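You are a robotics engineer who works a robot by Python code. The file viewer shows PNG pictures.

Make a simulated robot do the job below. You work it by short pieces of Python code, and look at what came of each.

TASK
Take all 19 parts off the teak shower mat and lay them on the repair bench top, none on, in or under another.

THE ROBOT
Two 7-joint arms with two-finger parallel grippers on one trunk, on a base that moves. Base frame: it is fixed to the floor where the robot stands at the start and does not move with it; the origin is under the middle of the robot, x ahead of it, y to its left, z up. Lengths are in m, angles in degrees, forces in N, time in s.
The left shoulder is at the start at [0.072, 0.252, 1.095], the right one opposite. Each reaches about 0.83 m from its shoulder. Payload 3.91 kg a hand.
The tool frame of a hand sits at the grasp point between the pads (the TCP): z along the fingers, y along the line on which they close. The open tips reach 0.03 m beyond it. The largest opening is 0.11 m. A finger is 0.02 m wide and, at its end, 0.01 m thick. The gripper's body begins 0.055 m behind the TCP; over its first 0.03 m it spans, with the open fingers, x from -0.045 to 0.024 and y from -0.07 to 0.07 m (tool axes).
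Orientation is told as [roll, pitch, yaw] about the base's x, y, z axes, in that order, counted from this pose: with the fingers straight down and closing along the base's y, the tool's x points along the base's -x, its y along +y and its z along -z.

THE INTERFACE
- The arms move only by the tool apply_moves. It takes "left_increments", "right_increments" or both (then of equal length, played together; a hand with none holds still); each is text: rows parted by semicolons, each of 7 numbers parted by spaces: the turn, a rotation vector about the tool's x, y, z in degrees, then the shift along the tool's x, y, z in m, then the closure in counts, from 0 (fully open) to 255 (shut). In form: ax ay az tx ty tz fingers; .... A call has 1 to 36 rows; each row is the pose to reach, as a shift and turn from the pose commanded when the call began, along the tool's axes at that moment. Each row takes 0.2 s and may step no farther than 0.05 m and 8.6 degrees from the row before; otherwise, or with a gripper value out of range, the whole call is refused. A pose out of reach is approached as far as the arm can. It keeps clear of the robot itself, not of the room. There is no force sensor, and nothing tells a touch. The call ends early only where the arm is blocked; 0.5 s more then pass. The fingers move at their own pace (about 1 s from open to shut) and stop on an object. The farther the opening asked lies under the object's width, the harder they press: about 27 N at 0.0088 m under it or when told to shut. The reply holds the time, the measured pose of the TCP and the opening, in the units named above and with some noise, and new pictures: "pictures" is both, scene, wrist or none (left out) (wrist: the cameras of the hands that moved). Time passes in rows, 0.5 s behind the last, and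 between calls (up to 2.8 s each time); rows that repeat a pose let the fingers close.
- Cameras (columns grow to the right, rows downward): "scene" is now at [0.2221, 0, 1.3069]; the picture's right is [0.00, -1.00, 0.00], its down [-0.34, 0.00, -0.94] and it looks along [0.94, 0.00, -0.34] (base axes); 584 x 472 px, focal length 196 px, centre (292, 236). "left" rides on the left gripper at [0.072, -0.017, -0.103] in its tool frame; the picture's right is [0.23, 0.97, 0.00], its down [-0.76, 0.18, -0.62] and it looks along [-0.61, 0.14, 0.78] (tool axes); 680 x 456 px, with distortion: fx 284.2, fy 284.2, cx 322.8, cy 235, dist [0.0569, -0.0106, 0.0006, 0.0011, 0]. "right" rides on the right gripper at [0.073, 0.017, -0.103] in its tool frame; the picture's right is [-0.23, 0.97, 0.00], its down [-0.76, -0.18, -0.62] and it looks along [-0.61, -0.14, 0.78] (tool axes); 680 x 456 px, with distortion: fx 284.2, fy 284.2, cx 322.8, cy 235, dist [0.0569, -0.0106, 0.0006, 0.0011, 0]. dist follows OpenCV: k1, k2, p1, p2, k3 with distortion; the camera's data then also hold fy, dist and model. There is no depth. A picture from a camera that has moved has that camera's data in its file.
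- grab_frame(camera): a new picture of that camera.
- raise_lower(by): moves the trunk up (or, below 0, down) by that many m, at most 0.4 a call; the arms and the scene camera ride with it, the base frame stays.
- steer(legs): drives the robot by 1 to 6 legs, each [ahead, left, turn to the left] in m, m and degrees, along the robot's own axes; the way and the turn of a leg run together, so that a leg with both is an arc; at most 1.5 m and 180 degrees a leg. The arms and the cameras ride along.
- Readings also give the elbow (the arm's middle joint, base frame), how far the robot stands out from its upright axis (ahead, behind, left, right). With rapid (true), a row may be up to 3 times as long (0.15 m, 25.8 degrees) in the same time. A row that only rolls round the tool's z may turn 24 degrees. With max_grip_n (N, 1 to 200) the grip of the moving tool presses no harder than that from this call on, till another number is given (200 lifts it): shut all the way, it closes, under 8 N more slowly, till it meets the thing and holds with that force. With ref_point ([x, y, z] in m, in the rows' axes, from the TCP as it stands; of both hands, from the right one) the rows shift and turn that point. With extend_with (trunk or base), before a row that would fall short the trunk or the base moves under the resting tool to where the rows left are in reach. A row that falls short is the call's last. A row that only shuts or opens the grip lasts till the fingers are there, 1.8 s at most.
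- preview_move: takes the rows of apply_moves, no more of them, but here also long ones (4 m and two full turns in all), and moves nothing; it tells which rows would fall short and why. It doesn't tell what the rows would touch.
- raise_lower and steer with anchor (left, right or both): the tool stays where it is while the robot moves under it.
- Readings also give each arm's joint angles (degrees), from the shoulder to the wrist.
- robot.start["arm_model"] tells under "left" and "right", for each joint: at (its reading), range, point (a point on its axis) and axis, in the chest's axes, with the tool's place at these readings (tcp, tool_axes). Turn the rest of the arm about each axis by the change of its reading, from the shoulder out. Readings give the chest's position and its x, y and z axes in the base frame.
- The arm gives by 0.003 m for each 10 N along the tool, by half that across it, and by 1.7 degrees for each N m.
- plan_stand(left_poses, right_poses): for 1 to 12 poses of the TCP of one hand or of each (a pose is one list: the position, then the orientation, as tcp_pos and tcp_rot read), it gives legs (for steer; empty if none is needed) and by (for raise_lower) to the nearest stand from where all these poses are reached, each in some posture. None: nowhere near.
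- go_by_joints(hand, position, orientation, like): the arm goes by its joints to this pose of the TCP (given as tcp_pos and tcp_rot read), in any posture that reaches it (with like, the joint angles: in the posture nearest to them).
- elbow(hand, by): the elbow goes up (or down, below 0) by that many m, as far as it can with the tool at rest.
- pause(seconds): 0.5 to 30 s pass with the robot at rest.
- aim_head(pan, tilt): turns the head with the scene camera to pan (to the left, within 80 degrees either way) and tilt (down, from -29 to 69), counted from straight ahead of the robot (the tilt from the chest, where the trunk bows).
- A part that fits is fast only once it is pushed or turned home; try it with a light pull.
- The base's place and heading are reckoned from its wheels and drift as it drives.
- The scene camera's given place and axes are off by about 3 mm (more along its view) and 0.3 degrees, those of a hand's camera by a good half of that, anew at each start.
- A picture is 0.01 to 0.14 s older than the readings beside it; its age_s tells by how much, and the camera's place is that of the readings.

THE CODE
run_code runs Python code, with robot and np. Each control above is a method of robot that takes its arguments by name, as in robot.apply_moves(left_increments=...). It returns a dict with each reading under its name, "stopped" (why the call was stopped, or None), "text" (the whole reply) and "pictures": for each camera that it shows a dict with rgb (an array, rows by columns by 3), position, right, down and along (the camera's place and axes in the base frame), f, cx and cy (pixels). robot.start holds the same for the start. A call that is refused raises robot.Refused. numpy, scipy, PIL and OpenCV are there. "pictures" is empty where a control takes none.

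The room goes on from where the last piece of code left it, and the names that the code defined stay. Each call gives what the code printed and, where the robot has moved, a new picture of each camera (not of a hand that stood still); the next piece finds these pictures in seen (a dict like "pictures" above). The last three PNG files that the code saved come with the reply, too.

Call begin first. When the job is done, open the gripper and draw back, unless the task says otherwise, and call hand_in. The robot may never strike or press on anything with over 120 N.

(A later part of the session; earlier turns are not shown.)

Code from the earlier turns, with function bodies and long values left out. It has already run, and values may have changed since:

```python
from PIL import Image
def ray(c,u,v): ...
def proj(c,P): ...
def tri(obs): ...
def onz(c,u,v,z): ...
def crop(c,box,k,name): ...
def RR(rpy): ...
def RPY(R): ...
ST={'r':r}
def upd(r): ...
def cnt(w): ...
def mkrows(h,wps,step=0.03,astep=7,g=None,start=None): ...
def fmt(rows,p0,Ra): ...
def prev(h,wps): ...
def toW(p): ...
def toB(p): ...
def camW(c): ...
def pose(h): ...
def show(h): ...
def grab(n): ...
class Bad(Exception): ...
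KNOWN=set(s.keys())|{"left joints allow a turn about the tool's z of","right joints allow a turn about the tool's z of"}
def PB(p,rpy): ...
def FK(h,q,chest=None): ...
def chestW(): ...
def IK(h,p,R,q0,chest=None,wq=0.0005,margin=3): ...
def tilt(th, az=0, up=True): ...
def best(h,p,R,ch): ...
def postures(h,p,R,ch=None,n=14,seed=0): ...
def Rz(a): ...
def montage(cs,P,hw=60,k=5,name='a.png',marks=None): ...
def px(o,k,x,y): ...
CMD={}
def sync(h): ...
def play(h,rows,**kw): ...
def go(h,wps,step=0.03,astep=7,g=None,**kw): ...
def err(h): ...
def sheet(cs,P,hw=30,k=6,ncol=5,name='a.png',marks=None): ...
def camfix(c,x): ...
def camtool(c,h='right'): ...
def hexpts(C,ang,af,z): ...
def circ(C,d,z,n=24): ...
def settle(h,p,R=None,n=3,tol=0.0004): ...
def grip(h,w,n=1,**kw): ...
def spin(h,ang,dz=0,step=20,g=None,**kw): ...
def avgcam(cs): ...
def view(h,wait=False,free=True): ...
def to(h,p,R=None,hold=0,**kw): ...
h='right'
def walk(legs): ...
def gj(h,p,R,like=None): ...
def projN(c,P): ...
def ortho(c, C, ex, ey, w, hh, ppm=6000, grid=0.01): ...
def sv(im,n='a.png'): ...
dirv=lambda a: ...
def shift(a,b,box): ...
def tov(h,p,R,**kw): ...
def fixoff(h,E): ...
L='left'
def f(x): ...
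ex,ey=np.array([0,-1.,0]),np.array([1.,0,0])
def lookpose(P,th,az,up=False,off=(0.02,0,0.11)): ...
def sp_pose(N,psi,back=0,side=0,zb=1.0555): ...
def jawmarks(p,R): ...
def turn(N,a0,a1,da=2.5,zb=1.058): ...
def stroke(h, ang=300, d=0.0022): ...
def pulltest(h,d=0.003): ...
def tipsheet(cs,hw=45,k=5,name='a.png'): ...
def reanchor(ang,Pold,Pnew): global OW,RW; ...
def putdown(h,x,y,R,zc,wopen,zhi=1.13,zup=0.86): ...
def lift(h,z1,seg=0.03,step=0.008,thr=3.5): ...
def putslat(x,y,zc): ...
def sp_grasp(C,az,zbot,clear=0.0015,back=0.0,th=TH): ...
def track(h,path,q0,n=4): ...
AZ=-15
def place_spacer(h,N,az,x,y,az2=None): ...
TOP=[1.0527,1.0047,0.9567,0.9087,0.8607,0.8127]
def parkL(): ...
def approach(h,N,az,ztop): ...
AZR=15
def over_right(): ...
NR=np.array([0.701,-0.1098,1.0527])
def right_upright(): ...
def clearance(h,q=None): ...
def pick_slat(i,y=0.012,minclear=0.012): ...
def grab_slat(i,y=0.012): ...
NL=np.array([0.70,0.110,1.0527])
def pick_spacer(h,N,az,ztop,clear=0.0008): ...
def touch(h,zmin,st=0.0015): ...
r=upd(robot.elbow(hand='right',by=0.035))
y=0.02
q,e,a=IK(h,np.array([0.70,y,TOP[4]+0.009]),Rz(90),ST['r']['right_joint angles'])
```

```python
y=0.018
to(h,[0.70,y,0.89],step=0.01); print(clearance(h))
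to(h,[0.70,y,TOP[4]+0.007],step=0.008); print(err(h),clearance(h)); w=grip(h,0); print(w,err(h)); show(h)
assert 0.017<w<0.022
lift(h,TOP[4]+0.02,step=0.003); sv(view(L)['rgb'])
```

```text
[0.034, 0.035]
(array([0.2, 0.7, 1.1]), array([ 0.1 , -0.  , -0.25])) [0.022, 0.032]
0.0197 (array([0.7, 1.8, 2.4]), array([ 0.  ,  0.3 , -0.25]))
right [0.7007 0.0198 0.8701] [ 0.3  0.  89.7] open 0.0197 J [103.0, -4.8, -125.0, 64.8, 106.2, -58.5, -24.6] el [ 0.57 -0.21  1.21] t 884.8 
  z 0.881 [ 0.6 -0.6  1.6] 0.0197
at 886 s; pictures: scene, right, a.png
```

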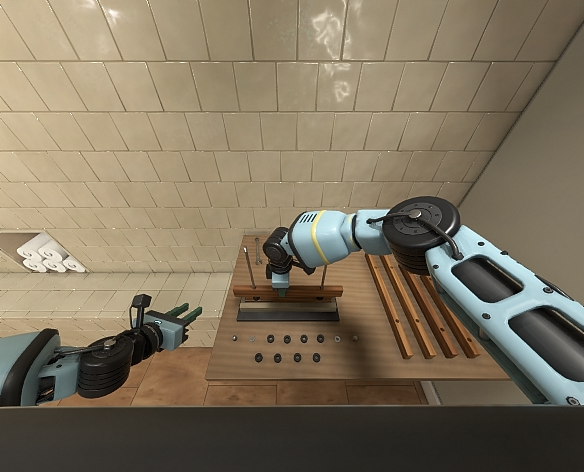

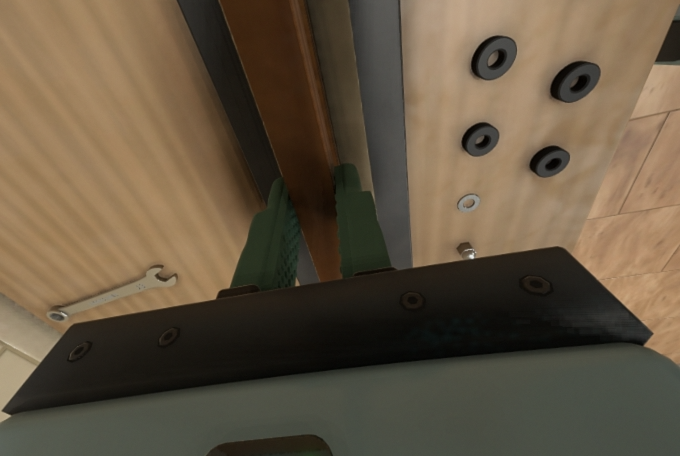

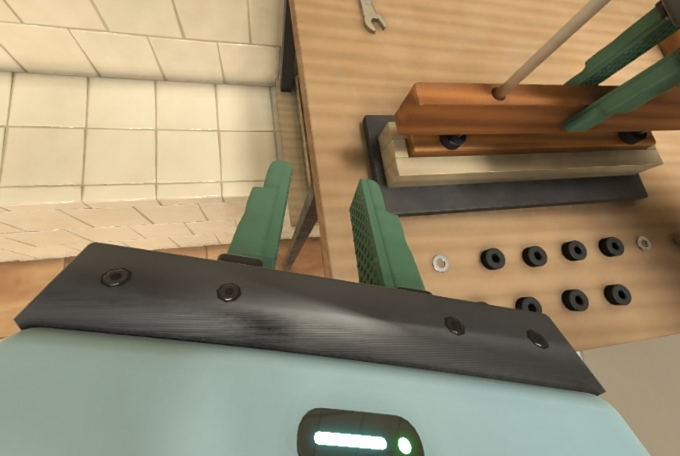

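```python
lift(h,1.14,step=0.01,seg=0.045,thr=4)
go(h,[([0.71,-0.41,1.14],Rz(90))],step=0.025); putslat(0.73,-0.29,0.806)
go(h,[([0.70,-0.33,1.0],None),([0.66,-0.36,1.1],Rz(90))])
```

```text
z 0.926 [-0.5 -1.1  2.5] 0.0197
  z 0.971 [ 0.9 -1.1  2. ] 0.0197
  z 1.016 [ 1.  -0.6  0.7] 0.0197
  z 1.061 [ 1.7 -0.9  1.2] 0.0197
  z 1.106 [1.8 1.  0.1] 0.0197
  z 1.140 [ 1.3 -0.2  1.6] 0.0197
right [ 0.7304 -0.2895  0.8387] [0. 0. 0.] open 0.0197 J [101.1, 34.9, -124.6, 77.5, 96.5, -54.3, 41.3] el [ 0.52 -0.43  1.2 ] t 905.7 
touch [(0.8105, 1.6), (0.809, 0.8), (0.8075, 1.6), (0.806, 2.4), (0.8045, 1.5), (0.803, 3.0), (0.8015, 4.5)]
touch z 0.806
right [ 0.7294 -0.2895  0.8787] [0. 0. 0.] open 0.0355 J [105.1, 37.4, -123.2, 81.9, 96.6, -58.2, 42.4] el [ 0.51 -0.45  1.23] t 913.5
at 918 s; pictures: scene, right
```

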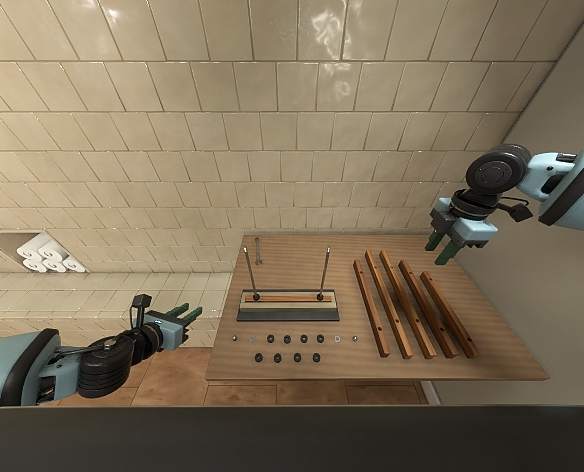

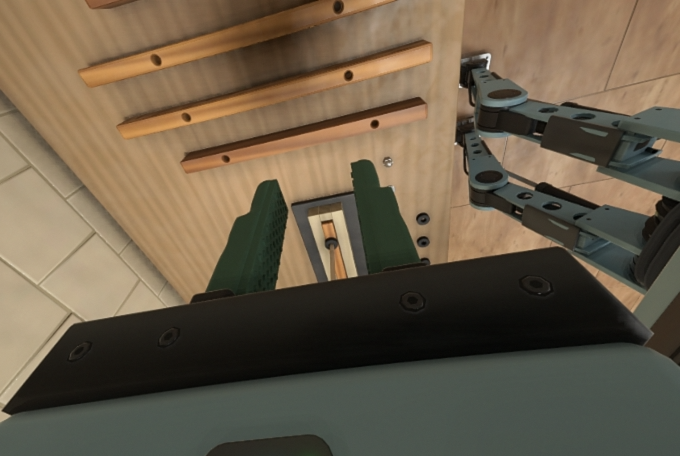

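```python
CMD[h]=(CMD[h][0]+[0,0,0.001],CMD[h][1])
approach(L,NL,AZ,TOP[5]); pick_spacer(L,NL+[0.0007,-0.0005,0],AZ,TOP[5])
```

```text
(array([ 0.8, -0.1, -0.5]), array([-0.14,  0.14, -0.1 ]))
(array([-1.2, -1. ,  1.2]), array([-0.09,  0.13, -0.01]))
(array([-2.1, -0.2,  0.3]), array([-0.09,  0.13, -0.11]))
grip 0.0217 (array([-0.8, -1.4,  0.7]), array([-0.09,  0.13, -0.11]))
  z 0.850 [-0.1 -0.8 -0.5] 0.0217
at 925 s; pictures: scene, left, b.png, a.png
```

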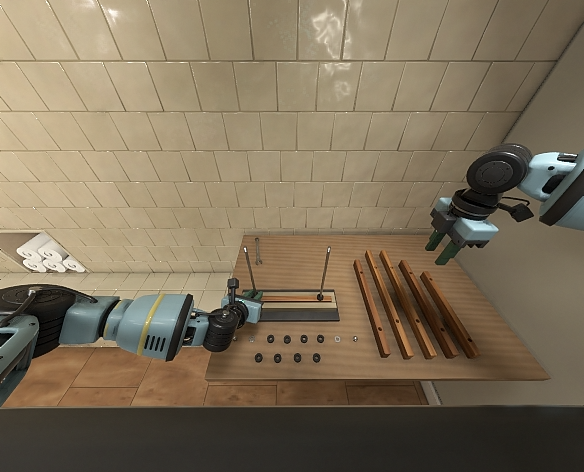

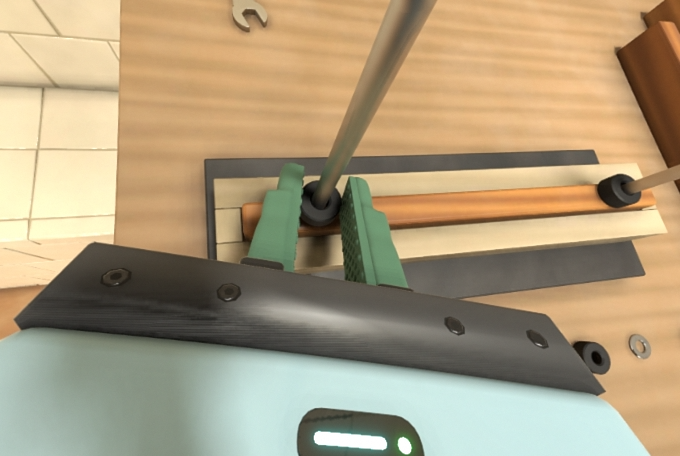

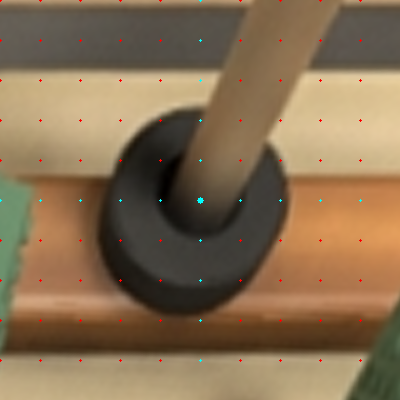

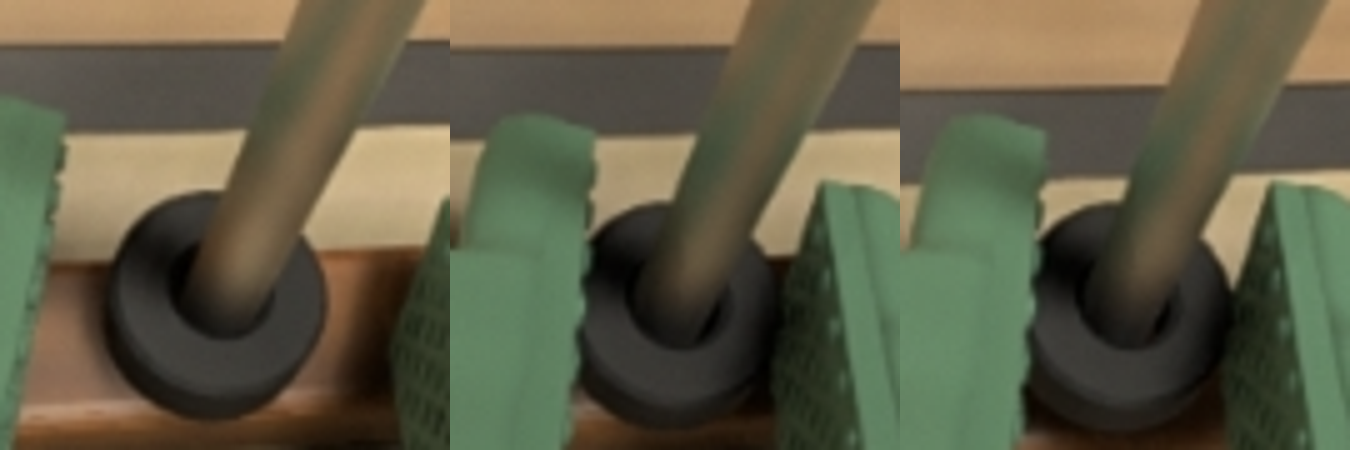

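```python
place_spacer(L,NL,AZ,0.532,0.143); sv(np.array(Image.open('a.png')),'c.png'); parkL()
a=over_right(); pick_spacer(h,NR,AZR,TOP[5],clear=0.0006)
```

```text
z 0.900 [ 0.4 -1.7  1.4] 0.0217
  z 0.950 [-0.2  0.4  0.8] 0.0217
  z 1.000 [-0.2 -0.6  2.4] 0.0217
  z 1.050 [-1.7 -0.1  0.2] 0.0217
  z 1.100 [ 0.1 -1.   0.3] 0.0217
  z 1.105 [-0.8  0.2  0. ] 0.0217
left [0.5144 0.1467 0.8116] [  0.2  55.  165. ] open 0.0217 J [64.8, 44.9, -123.3, 126.4, -31.2, -76.9, -71.6] el [0.42 0.46 1.06] t 937.3 
touch [(0.791, 0.2), (0.7895, 0.4), (0.788, 0.6), (0.7865, -0.3), (0.785, 1.7), (0.7835, 3.1), (0.782, 4.6)]
touch corner z 0.7616 held 0.0217 0.0217
left [0.5934 0.2748 0.9174] [  0.4  55.  165. ] open 0.0337 J [84.7, 75.8, -118.1, 134.4, -16.0, -46.6, -83.3] el [0.33 0.55 1.19] t 946.8 
right [ 0.6846 -0.1137  1.1122] [  -0.4   55.2 -165.5] open 0.0404 J [116.0, 39.6, -106.1, 131.3, 34.8, -71.2, -87.6] el [ 0.51 -0.45  1.29] t 952.6 
(array([0.1, 0.5, 0.7]), array([ 0.27, -0.14, -0.22]))
(array([-0.9,  0.3, -1. ]), array([ 0.16, -0.16, -0.39]))
(array([1.1, 0.7, 0.3]), array([ 0.16, -0.16, -0.29]))
grip 0.0215 (array([-0.8,  0.6, -0.8]), array([ 0.16, -0.16, -0.29]))
  z 0.850 [0.3 0.7 0.2] 0.0215
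at 959 s; pictures: scene, right, left, c.png, a.png
```

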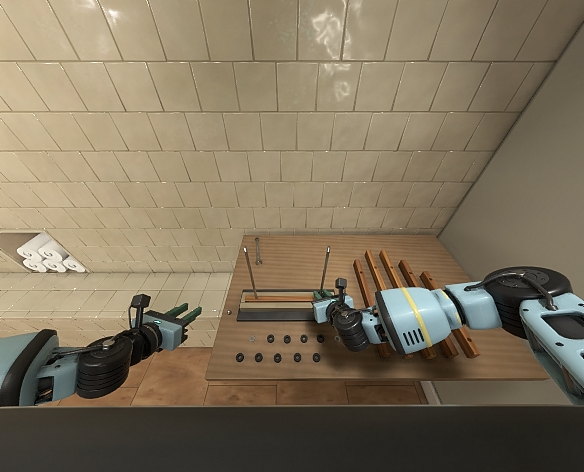

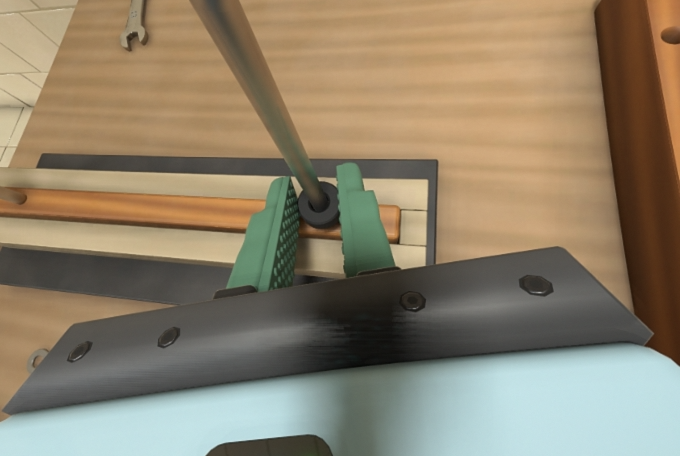

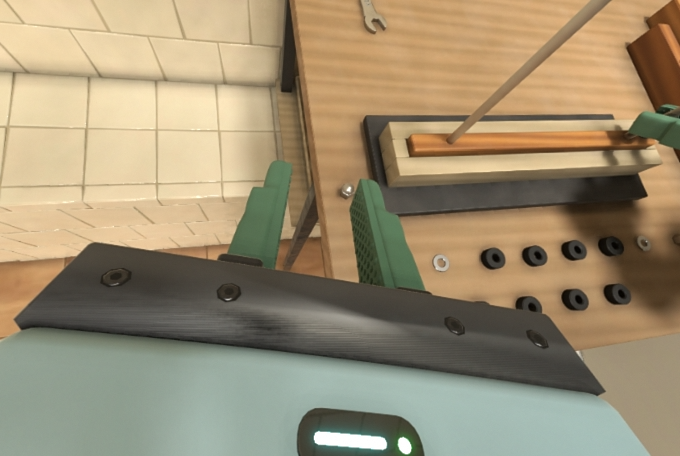

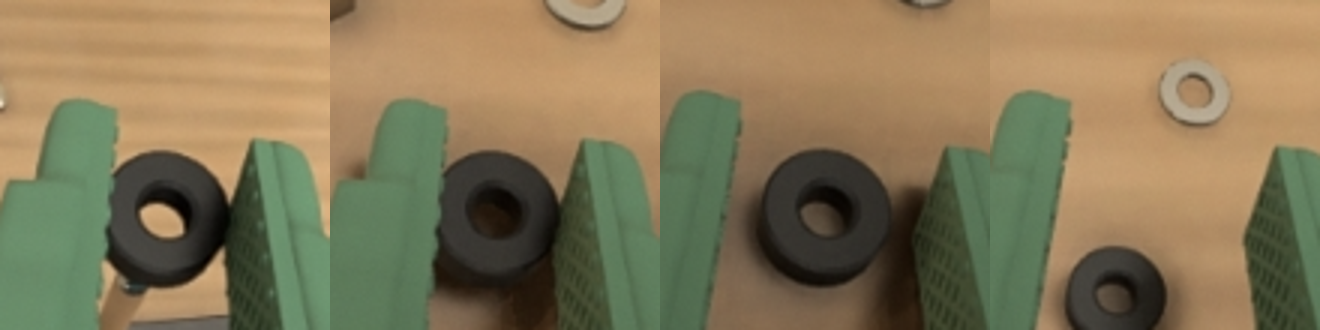

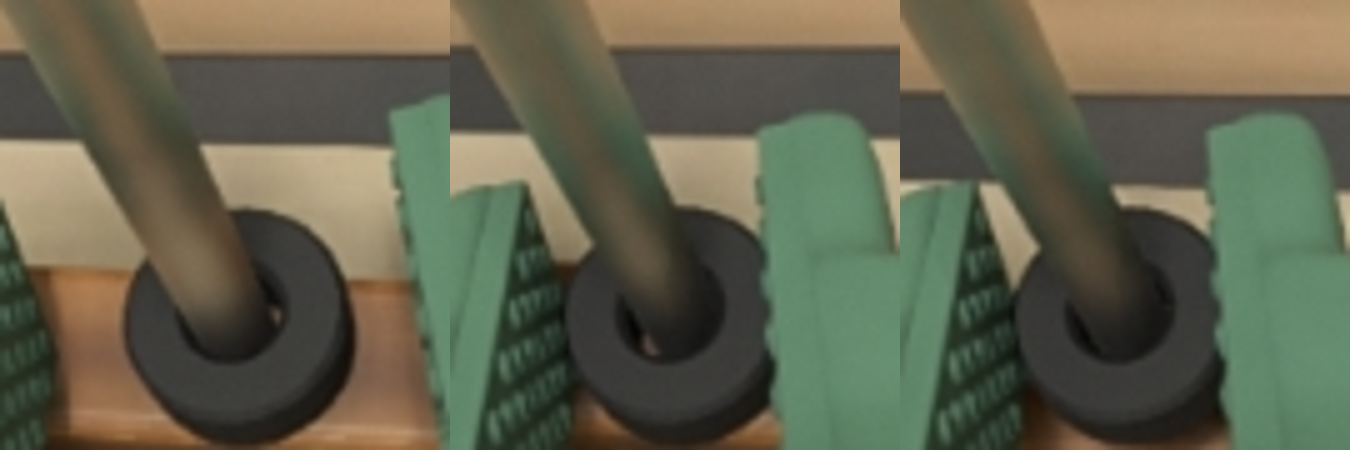

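```python
a=view(L); sc=camW(robot.grab_frame(camera='scene')['pictures']['scene'])
print(tri([(a,347,191),(sc,230,312)]))
upd(robot.pause(seconds=1)); b=view(L)
sv(np.hstack([np.array(Image.fromarray(c['rgb']).crop((300,150,400,250)).resize((600,600),Image.BICUBIC)) for c in (a,b)]))
crop(sc,(200,280,360,380),7,'b.png')
```

```text
(array([0.6738, 0.2064, 0.7626]), [0.0002, 0.0002])
at 960 s; pictures: scene, a.png, b.png
```

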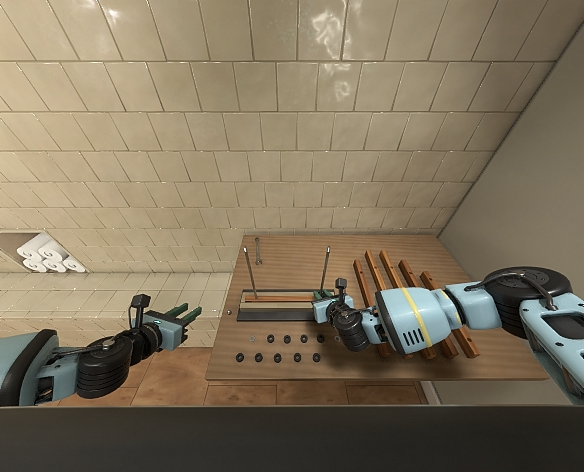

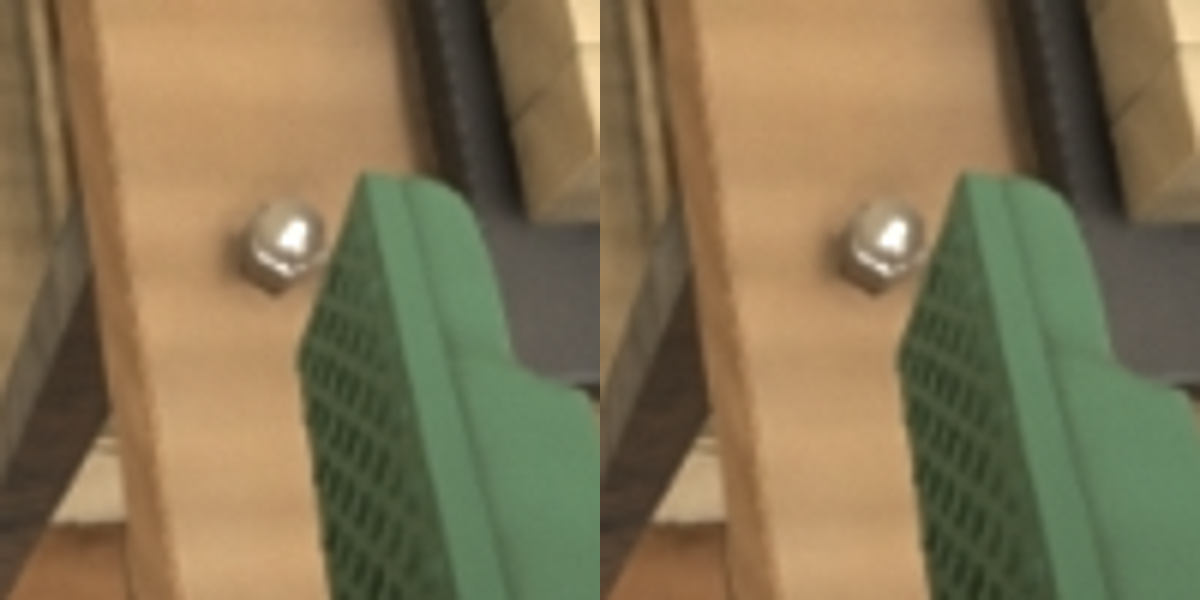

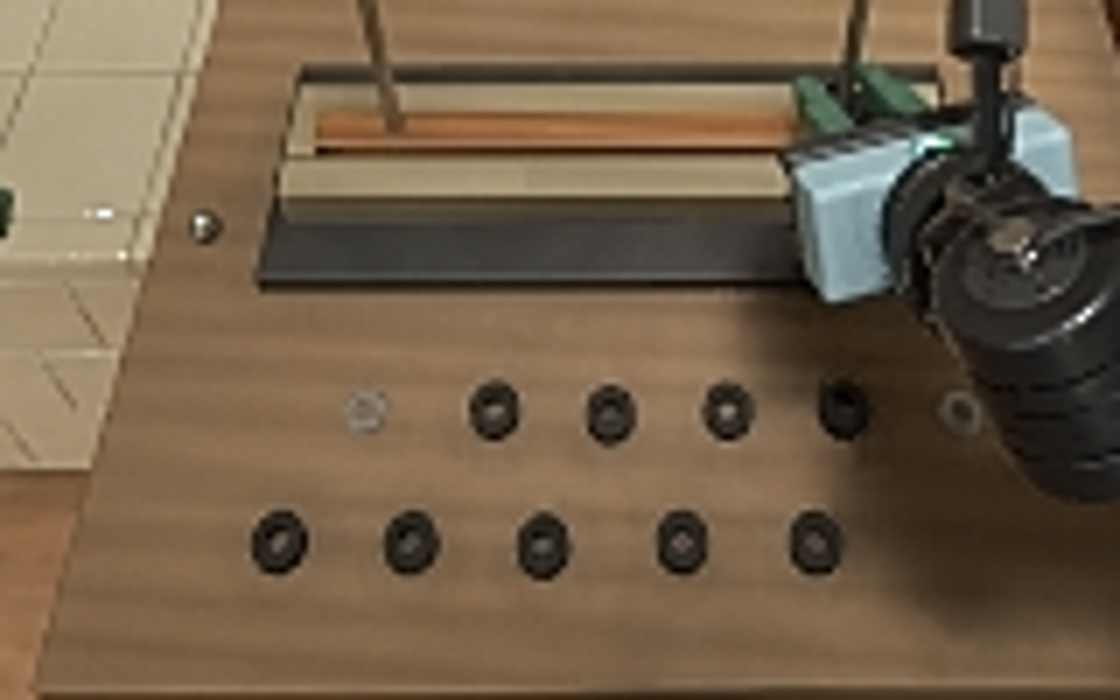

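```python
NUT0=b
place_spacer(h,NR,AZR,0.532,-0.143); sv(np.array(Image.open('a.png')),'c.png')
sc1=camW(robot.grab_frame(camera='scene')['pictures']['scene'])
go(h,[sp_grasp([0.58,-0.12],AZR,0.89),sp_grasp([0.635,-0.27],AZR,0.93)])
b=view(L); sc2=camW(robot.grab_frame(camera='scene')['pictures']['scene'])
sv(np.hstack([ortho(c,[0.673,0.206,0.765],ex,ey,0.06,0.06,ppm=8000,grid=0.01) for c in (NUT0,b)]))
crop(sc2,(200,270,400,390),6,'b.png')
```

```text
z 0.900 [ 0.1 -0.1 -0.4] 0.0215
  z 0.950 [-0.3 -0.4  1.2] 0.0215
  z 1.000 [ 0.8  0.3 -0.3] 0.0215
  z 1.050 [ 0.2 -0.5  0.3] 0.0215
  z 1.100 [ 0.3 -0.3  0.9] 0.0215
  z 1.105 [ 0.9 -0.1  0.2] 0.0215
right [ 0.5147 -0.1469  0.8125] [  -0.2   55.3 -165.4] open 0.0215 J [65.6, 39.1, -124.1, 125.3, -28.5, -81.7, -70.9] el [ 0.44 -0.46  1.05] t 972.1 
touch [(0.791, 0.3), (0.7895, 0.0), (0.788, 1.0), (0.7865, 1.5), (0.785, 1.6), (0.7835, 2.9), (0.782, 4.3)]
touch corner z 0.7613 held 0.0215 0.0215
at 982 s; pictures: scene, right, c.png, a.png, b.png
```

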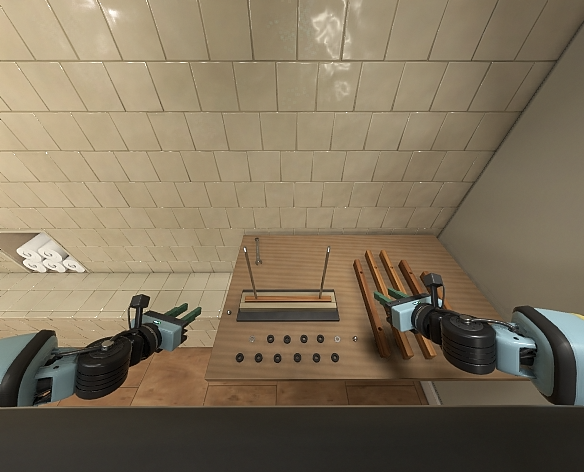

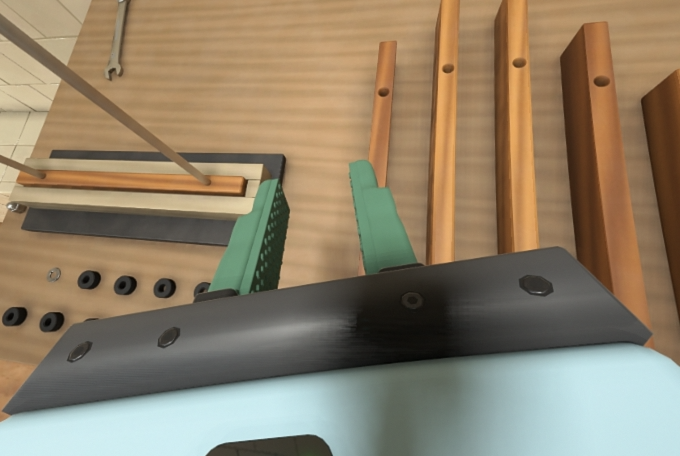

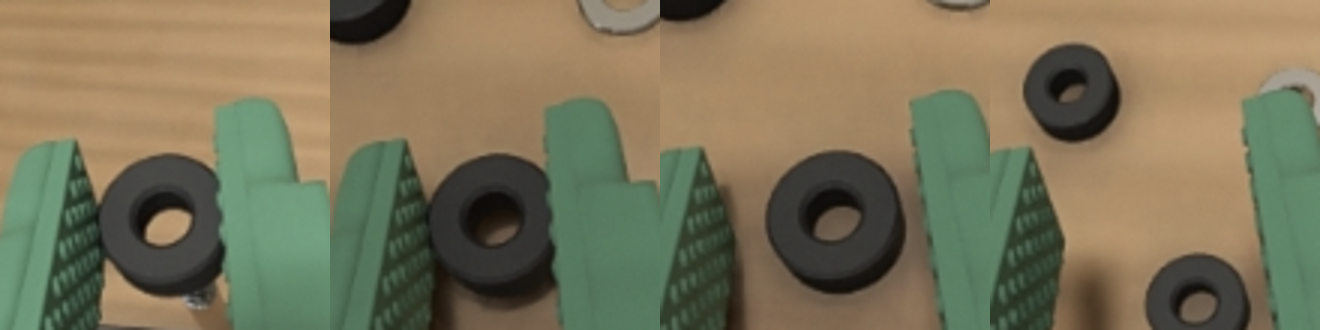

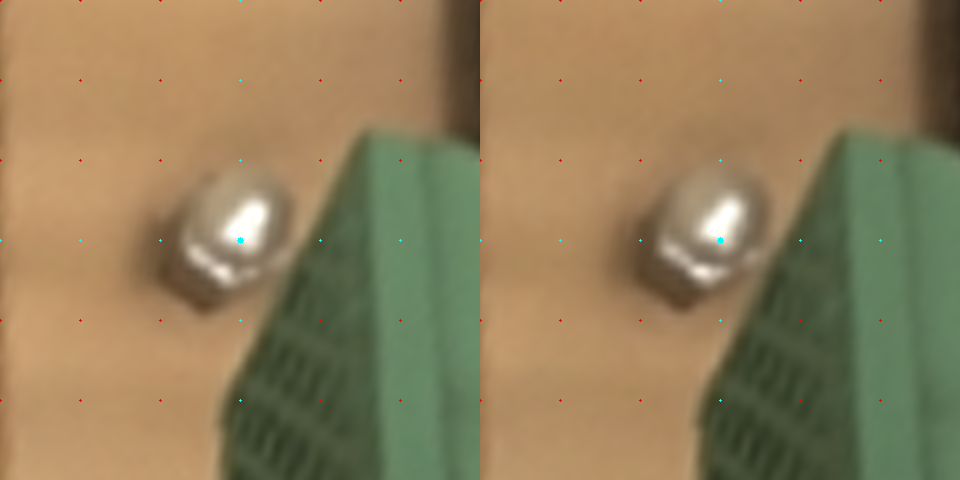

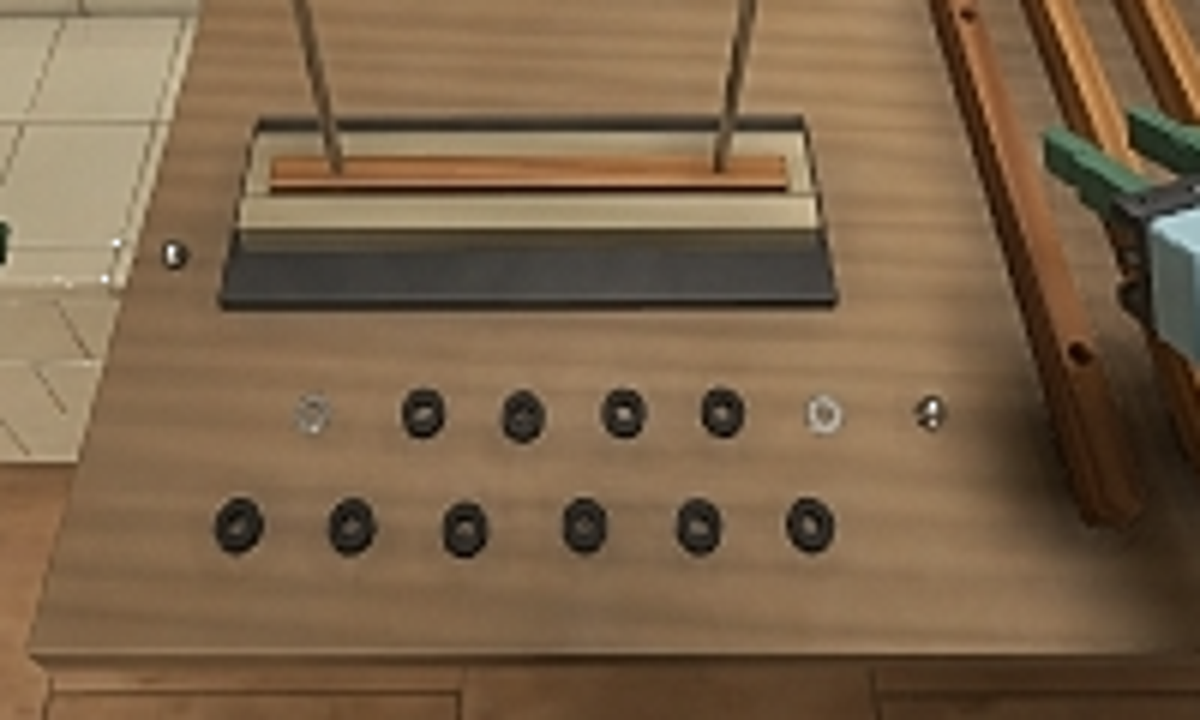

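```python
go(L,[([0.60,0.42,1.0],None)],g=0); show(L)
go(h,[([0.65,-0.33,1.03],tilt(30,0,True)),([0.62,-0.33,1.15],Rz(150)),([0.58,-0.33,1.17],Rz(20))],g=0); show(h)
upd(robot.pause(seconds=1))
sc=camW(robot.grab_frame(camera='scene')['pictures']['scene'])
sv(ortho(sc,[0.78,-0.24,0.765],ex,ey,1.05,0.68,ppm=1300,grid=0),'a.png')
```

```text
left [0.6009 0.4191 0.9996] [  0.5  55.  165.2] open 0.1098 J [86.2, 101.9, -100.6, 128.3, 31.0, -16.5, -129.0] el [0.2  0.57 1.24] t 983.2 
right [ 0.5798 -0.3291  1.17  ] [ 0.1  0.  19.8] open 0.1101 J [137.0, 65.6, -107.3, 119.6, 108.8, -95.5, 33.1] el [ 0.37 -0.55  1.32] t 989.8
at 991 s; pictures: scene, right, left, a.png
```

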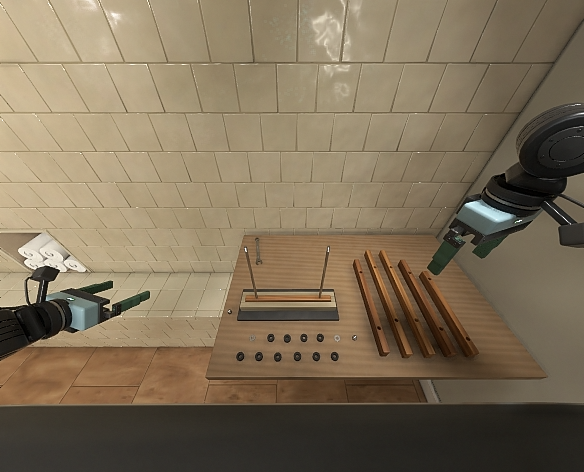

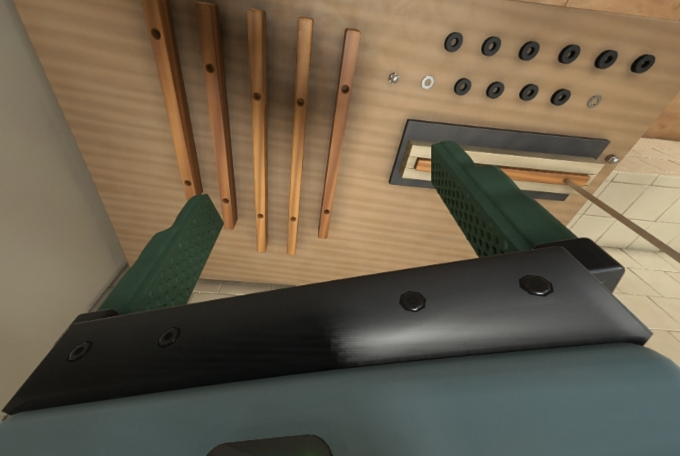

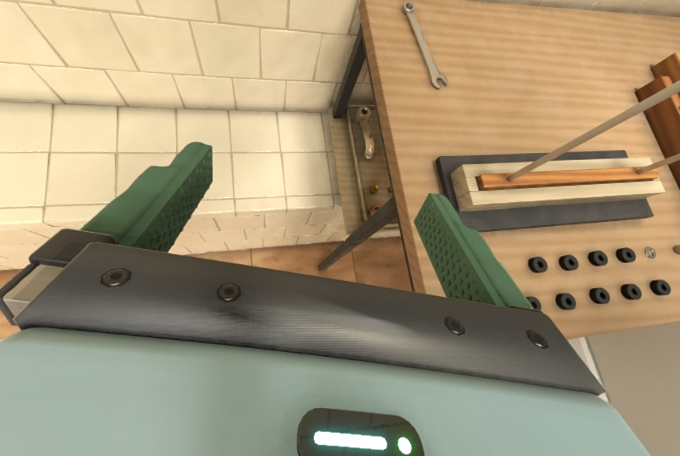

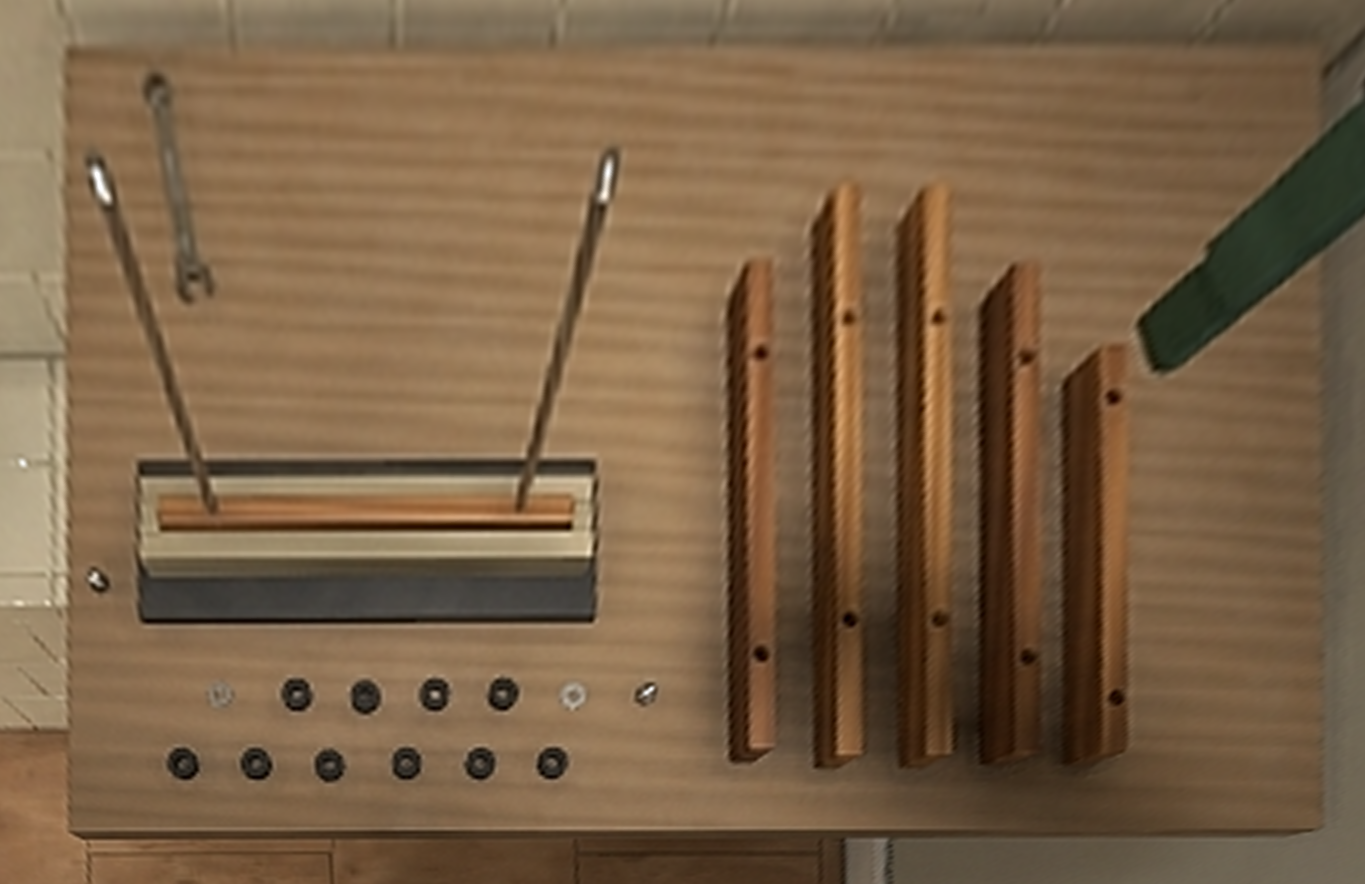

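Request:
hand_in()

```text
Handed in.
```

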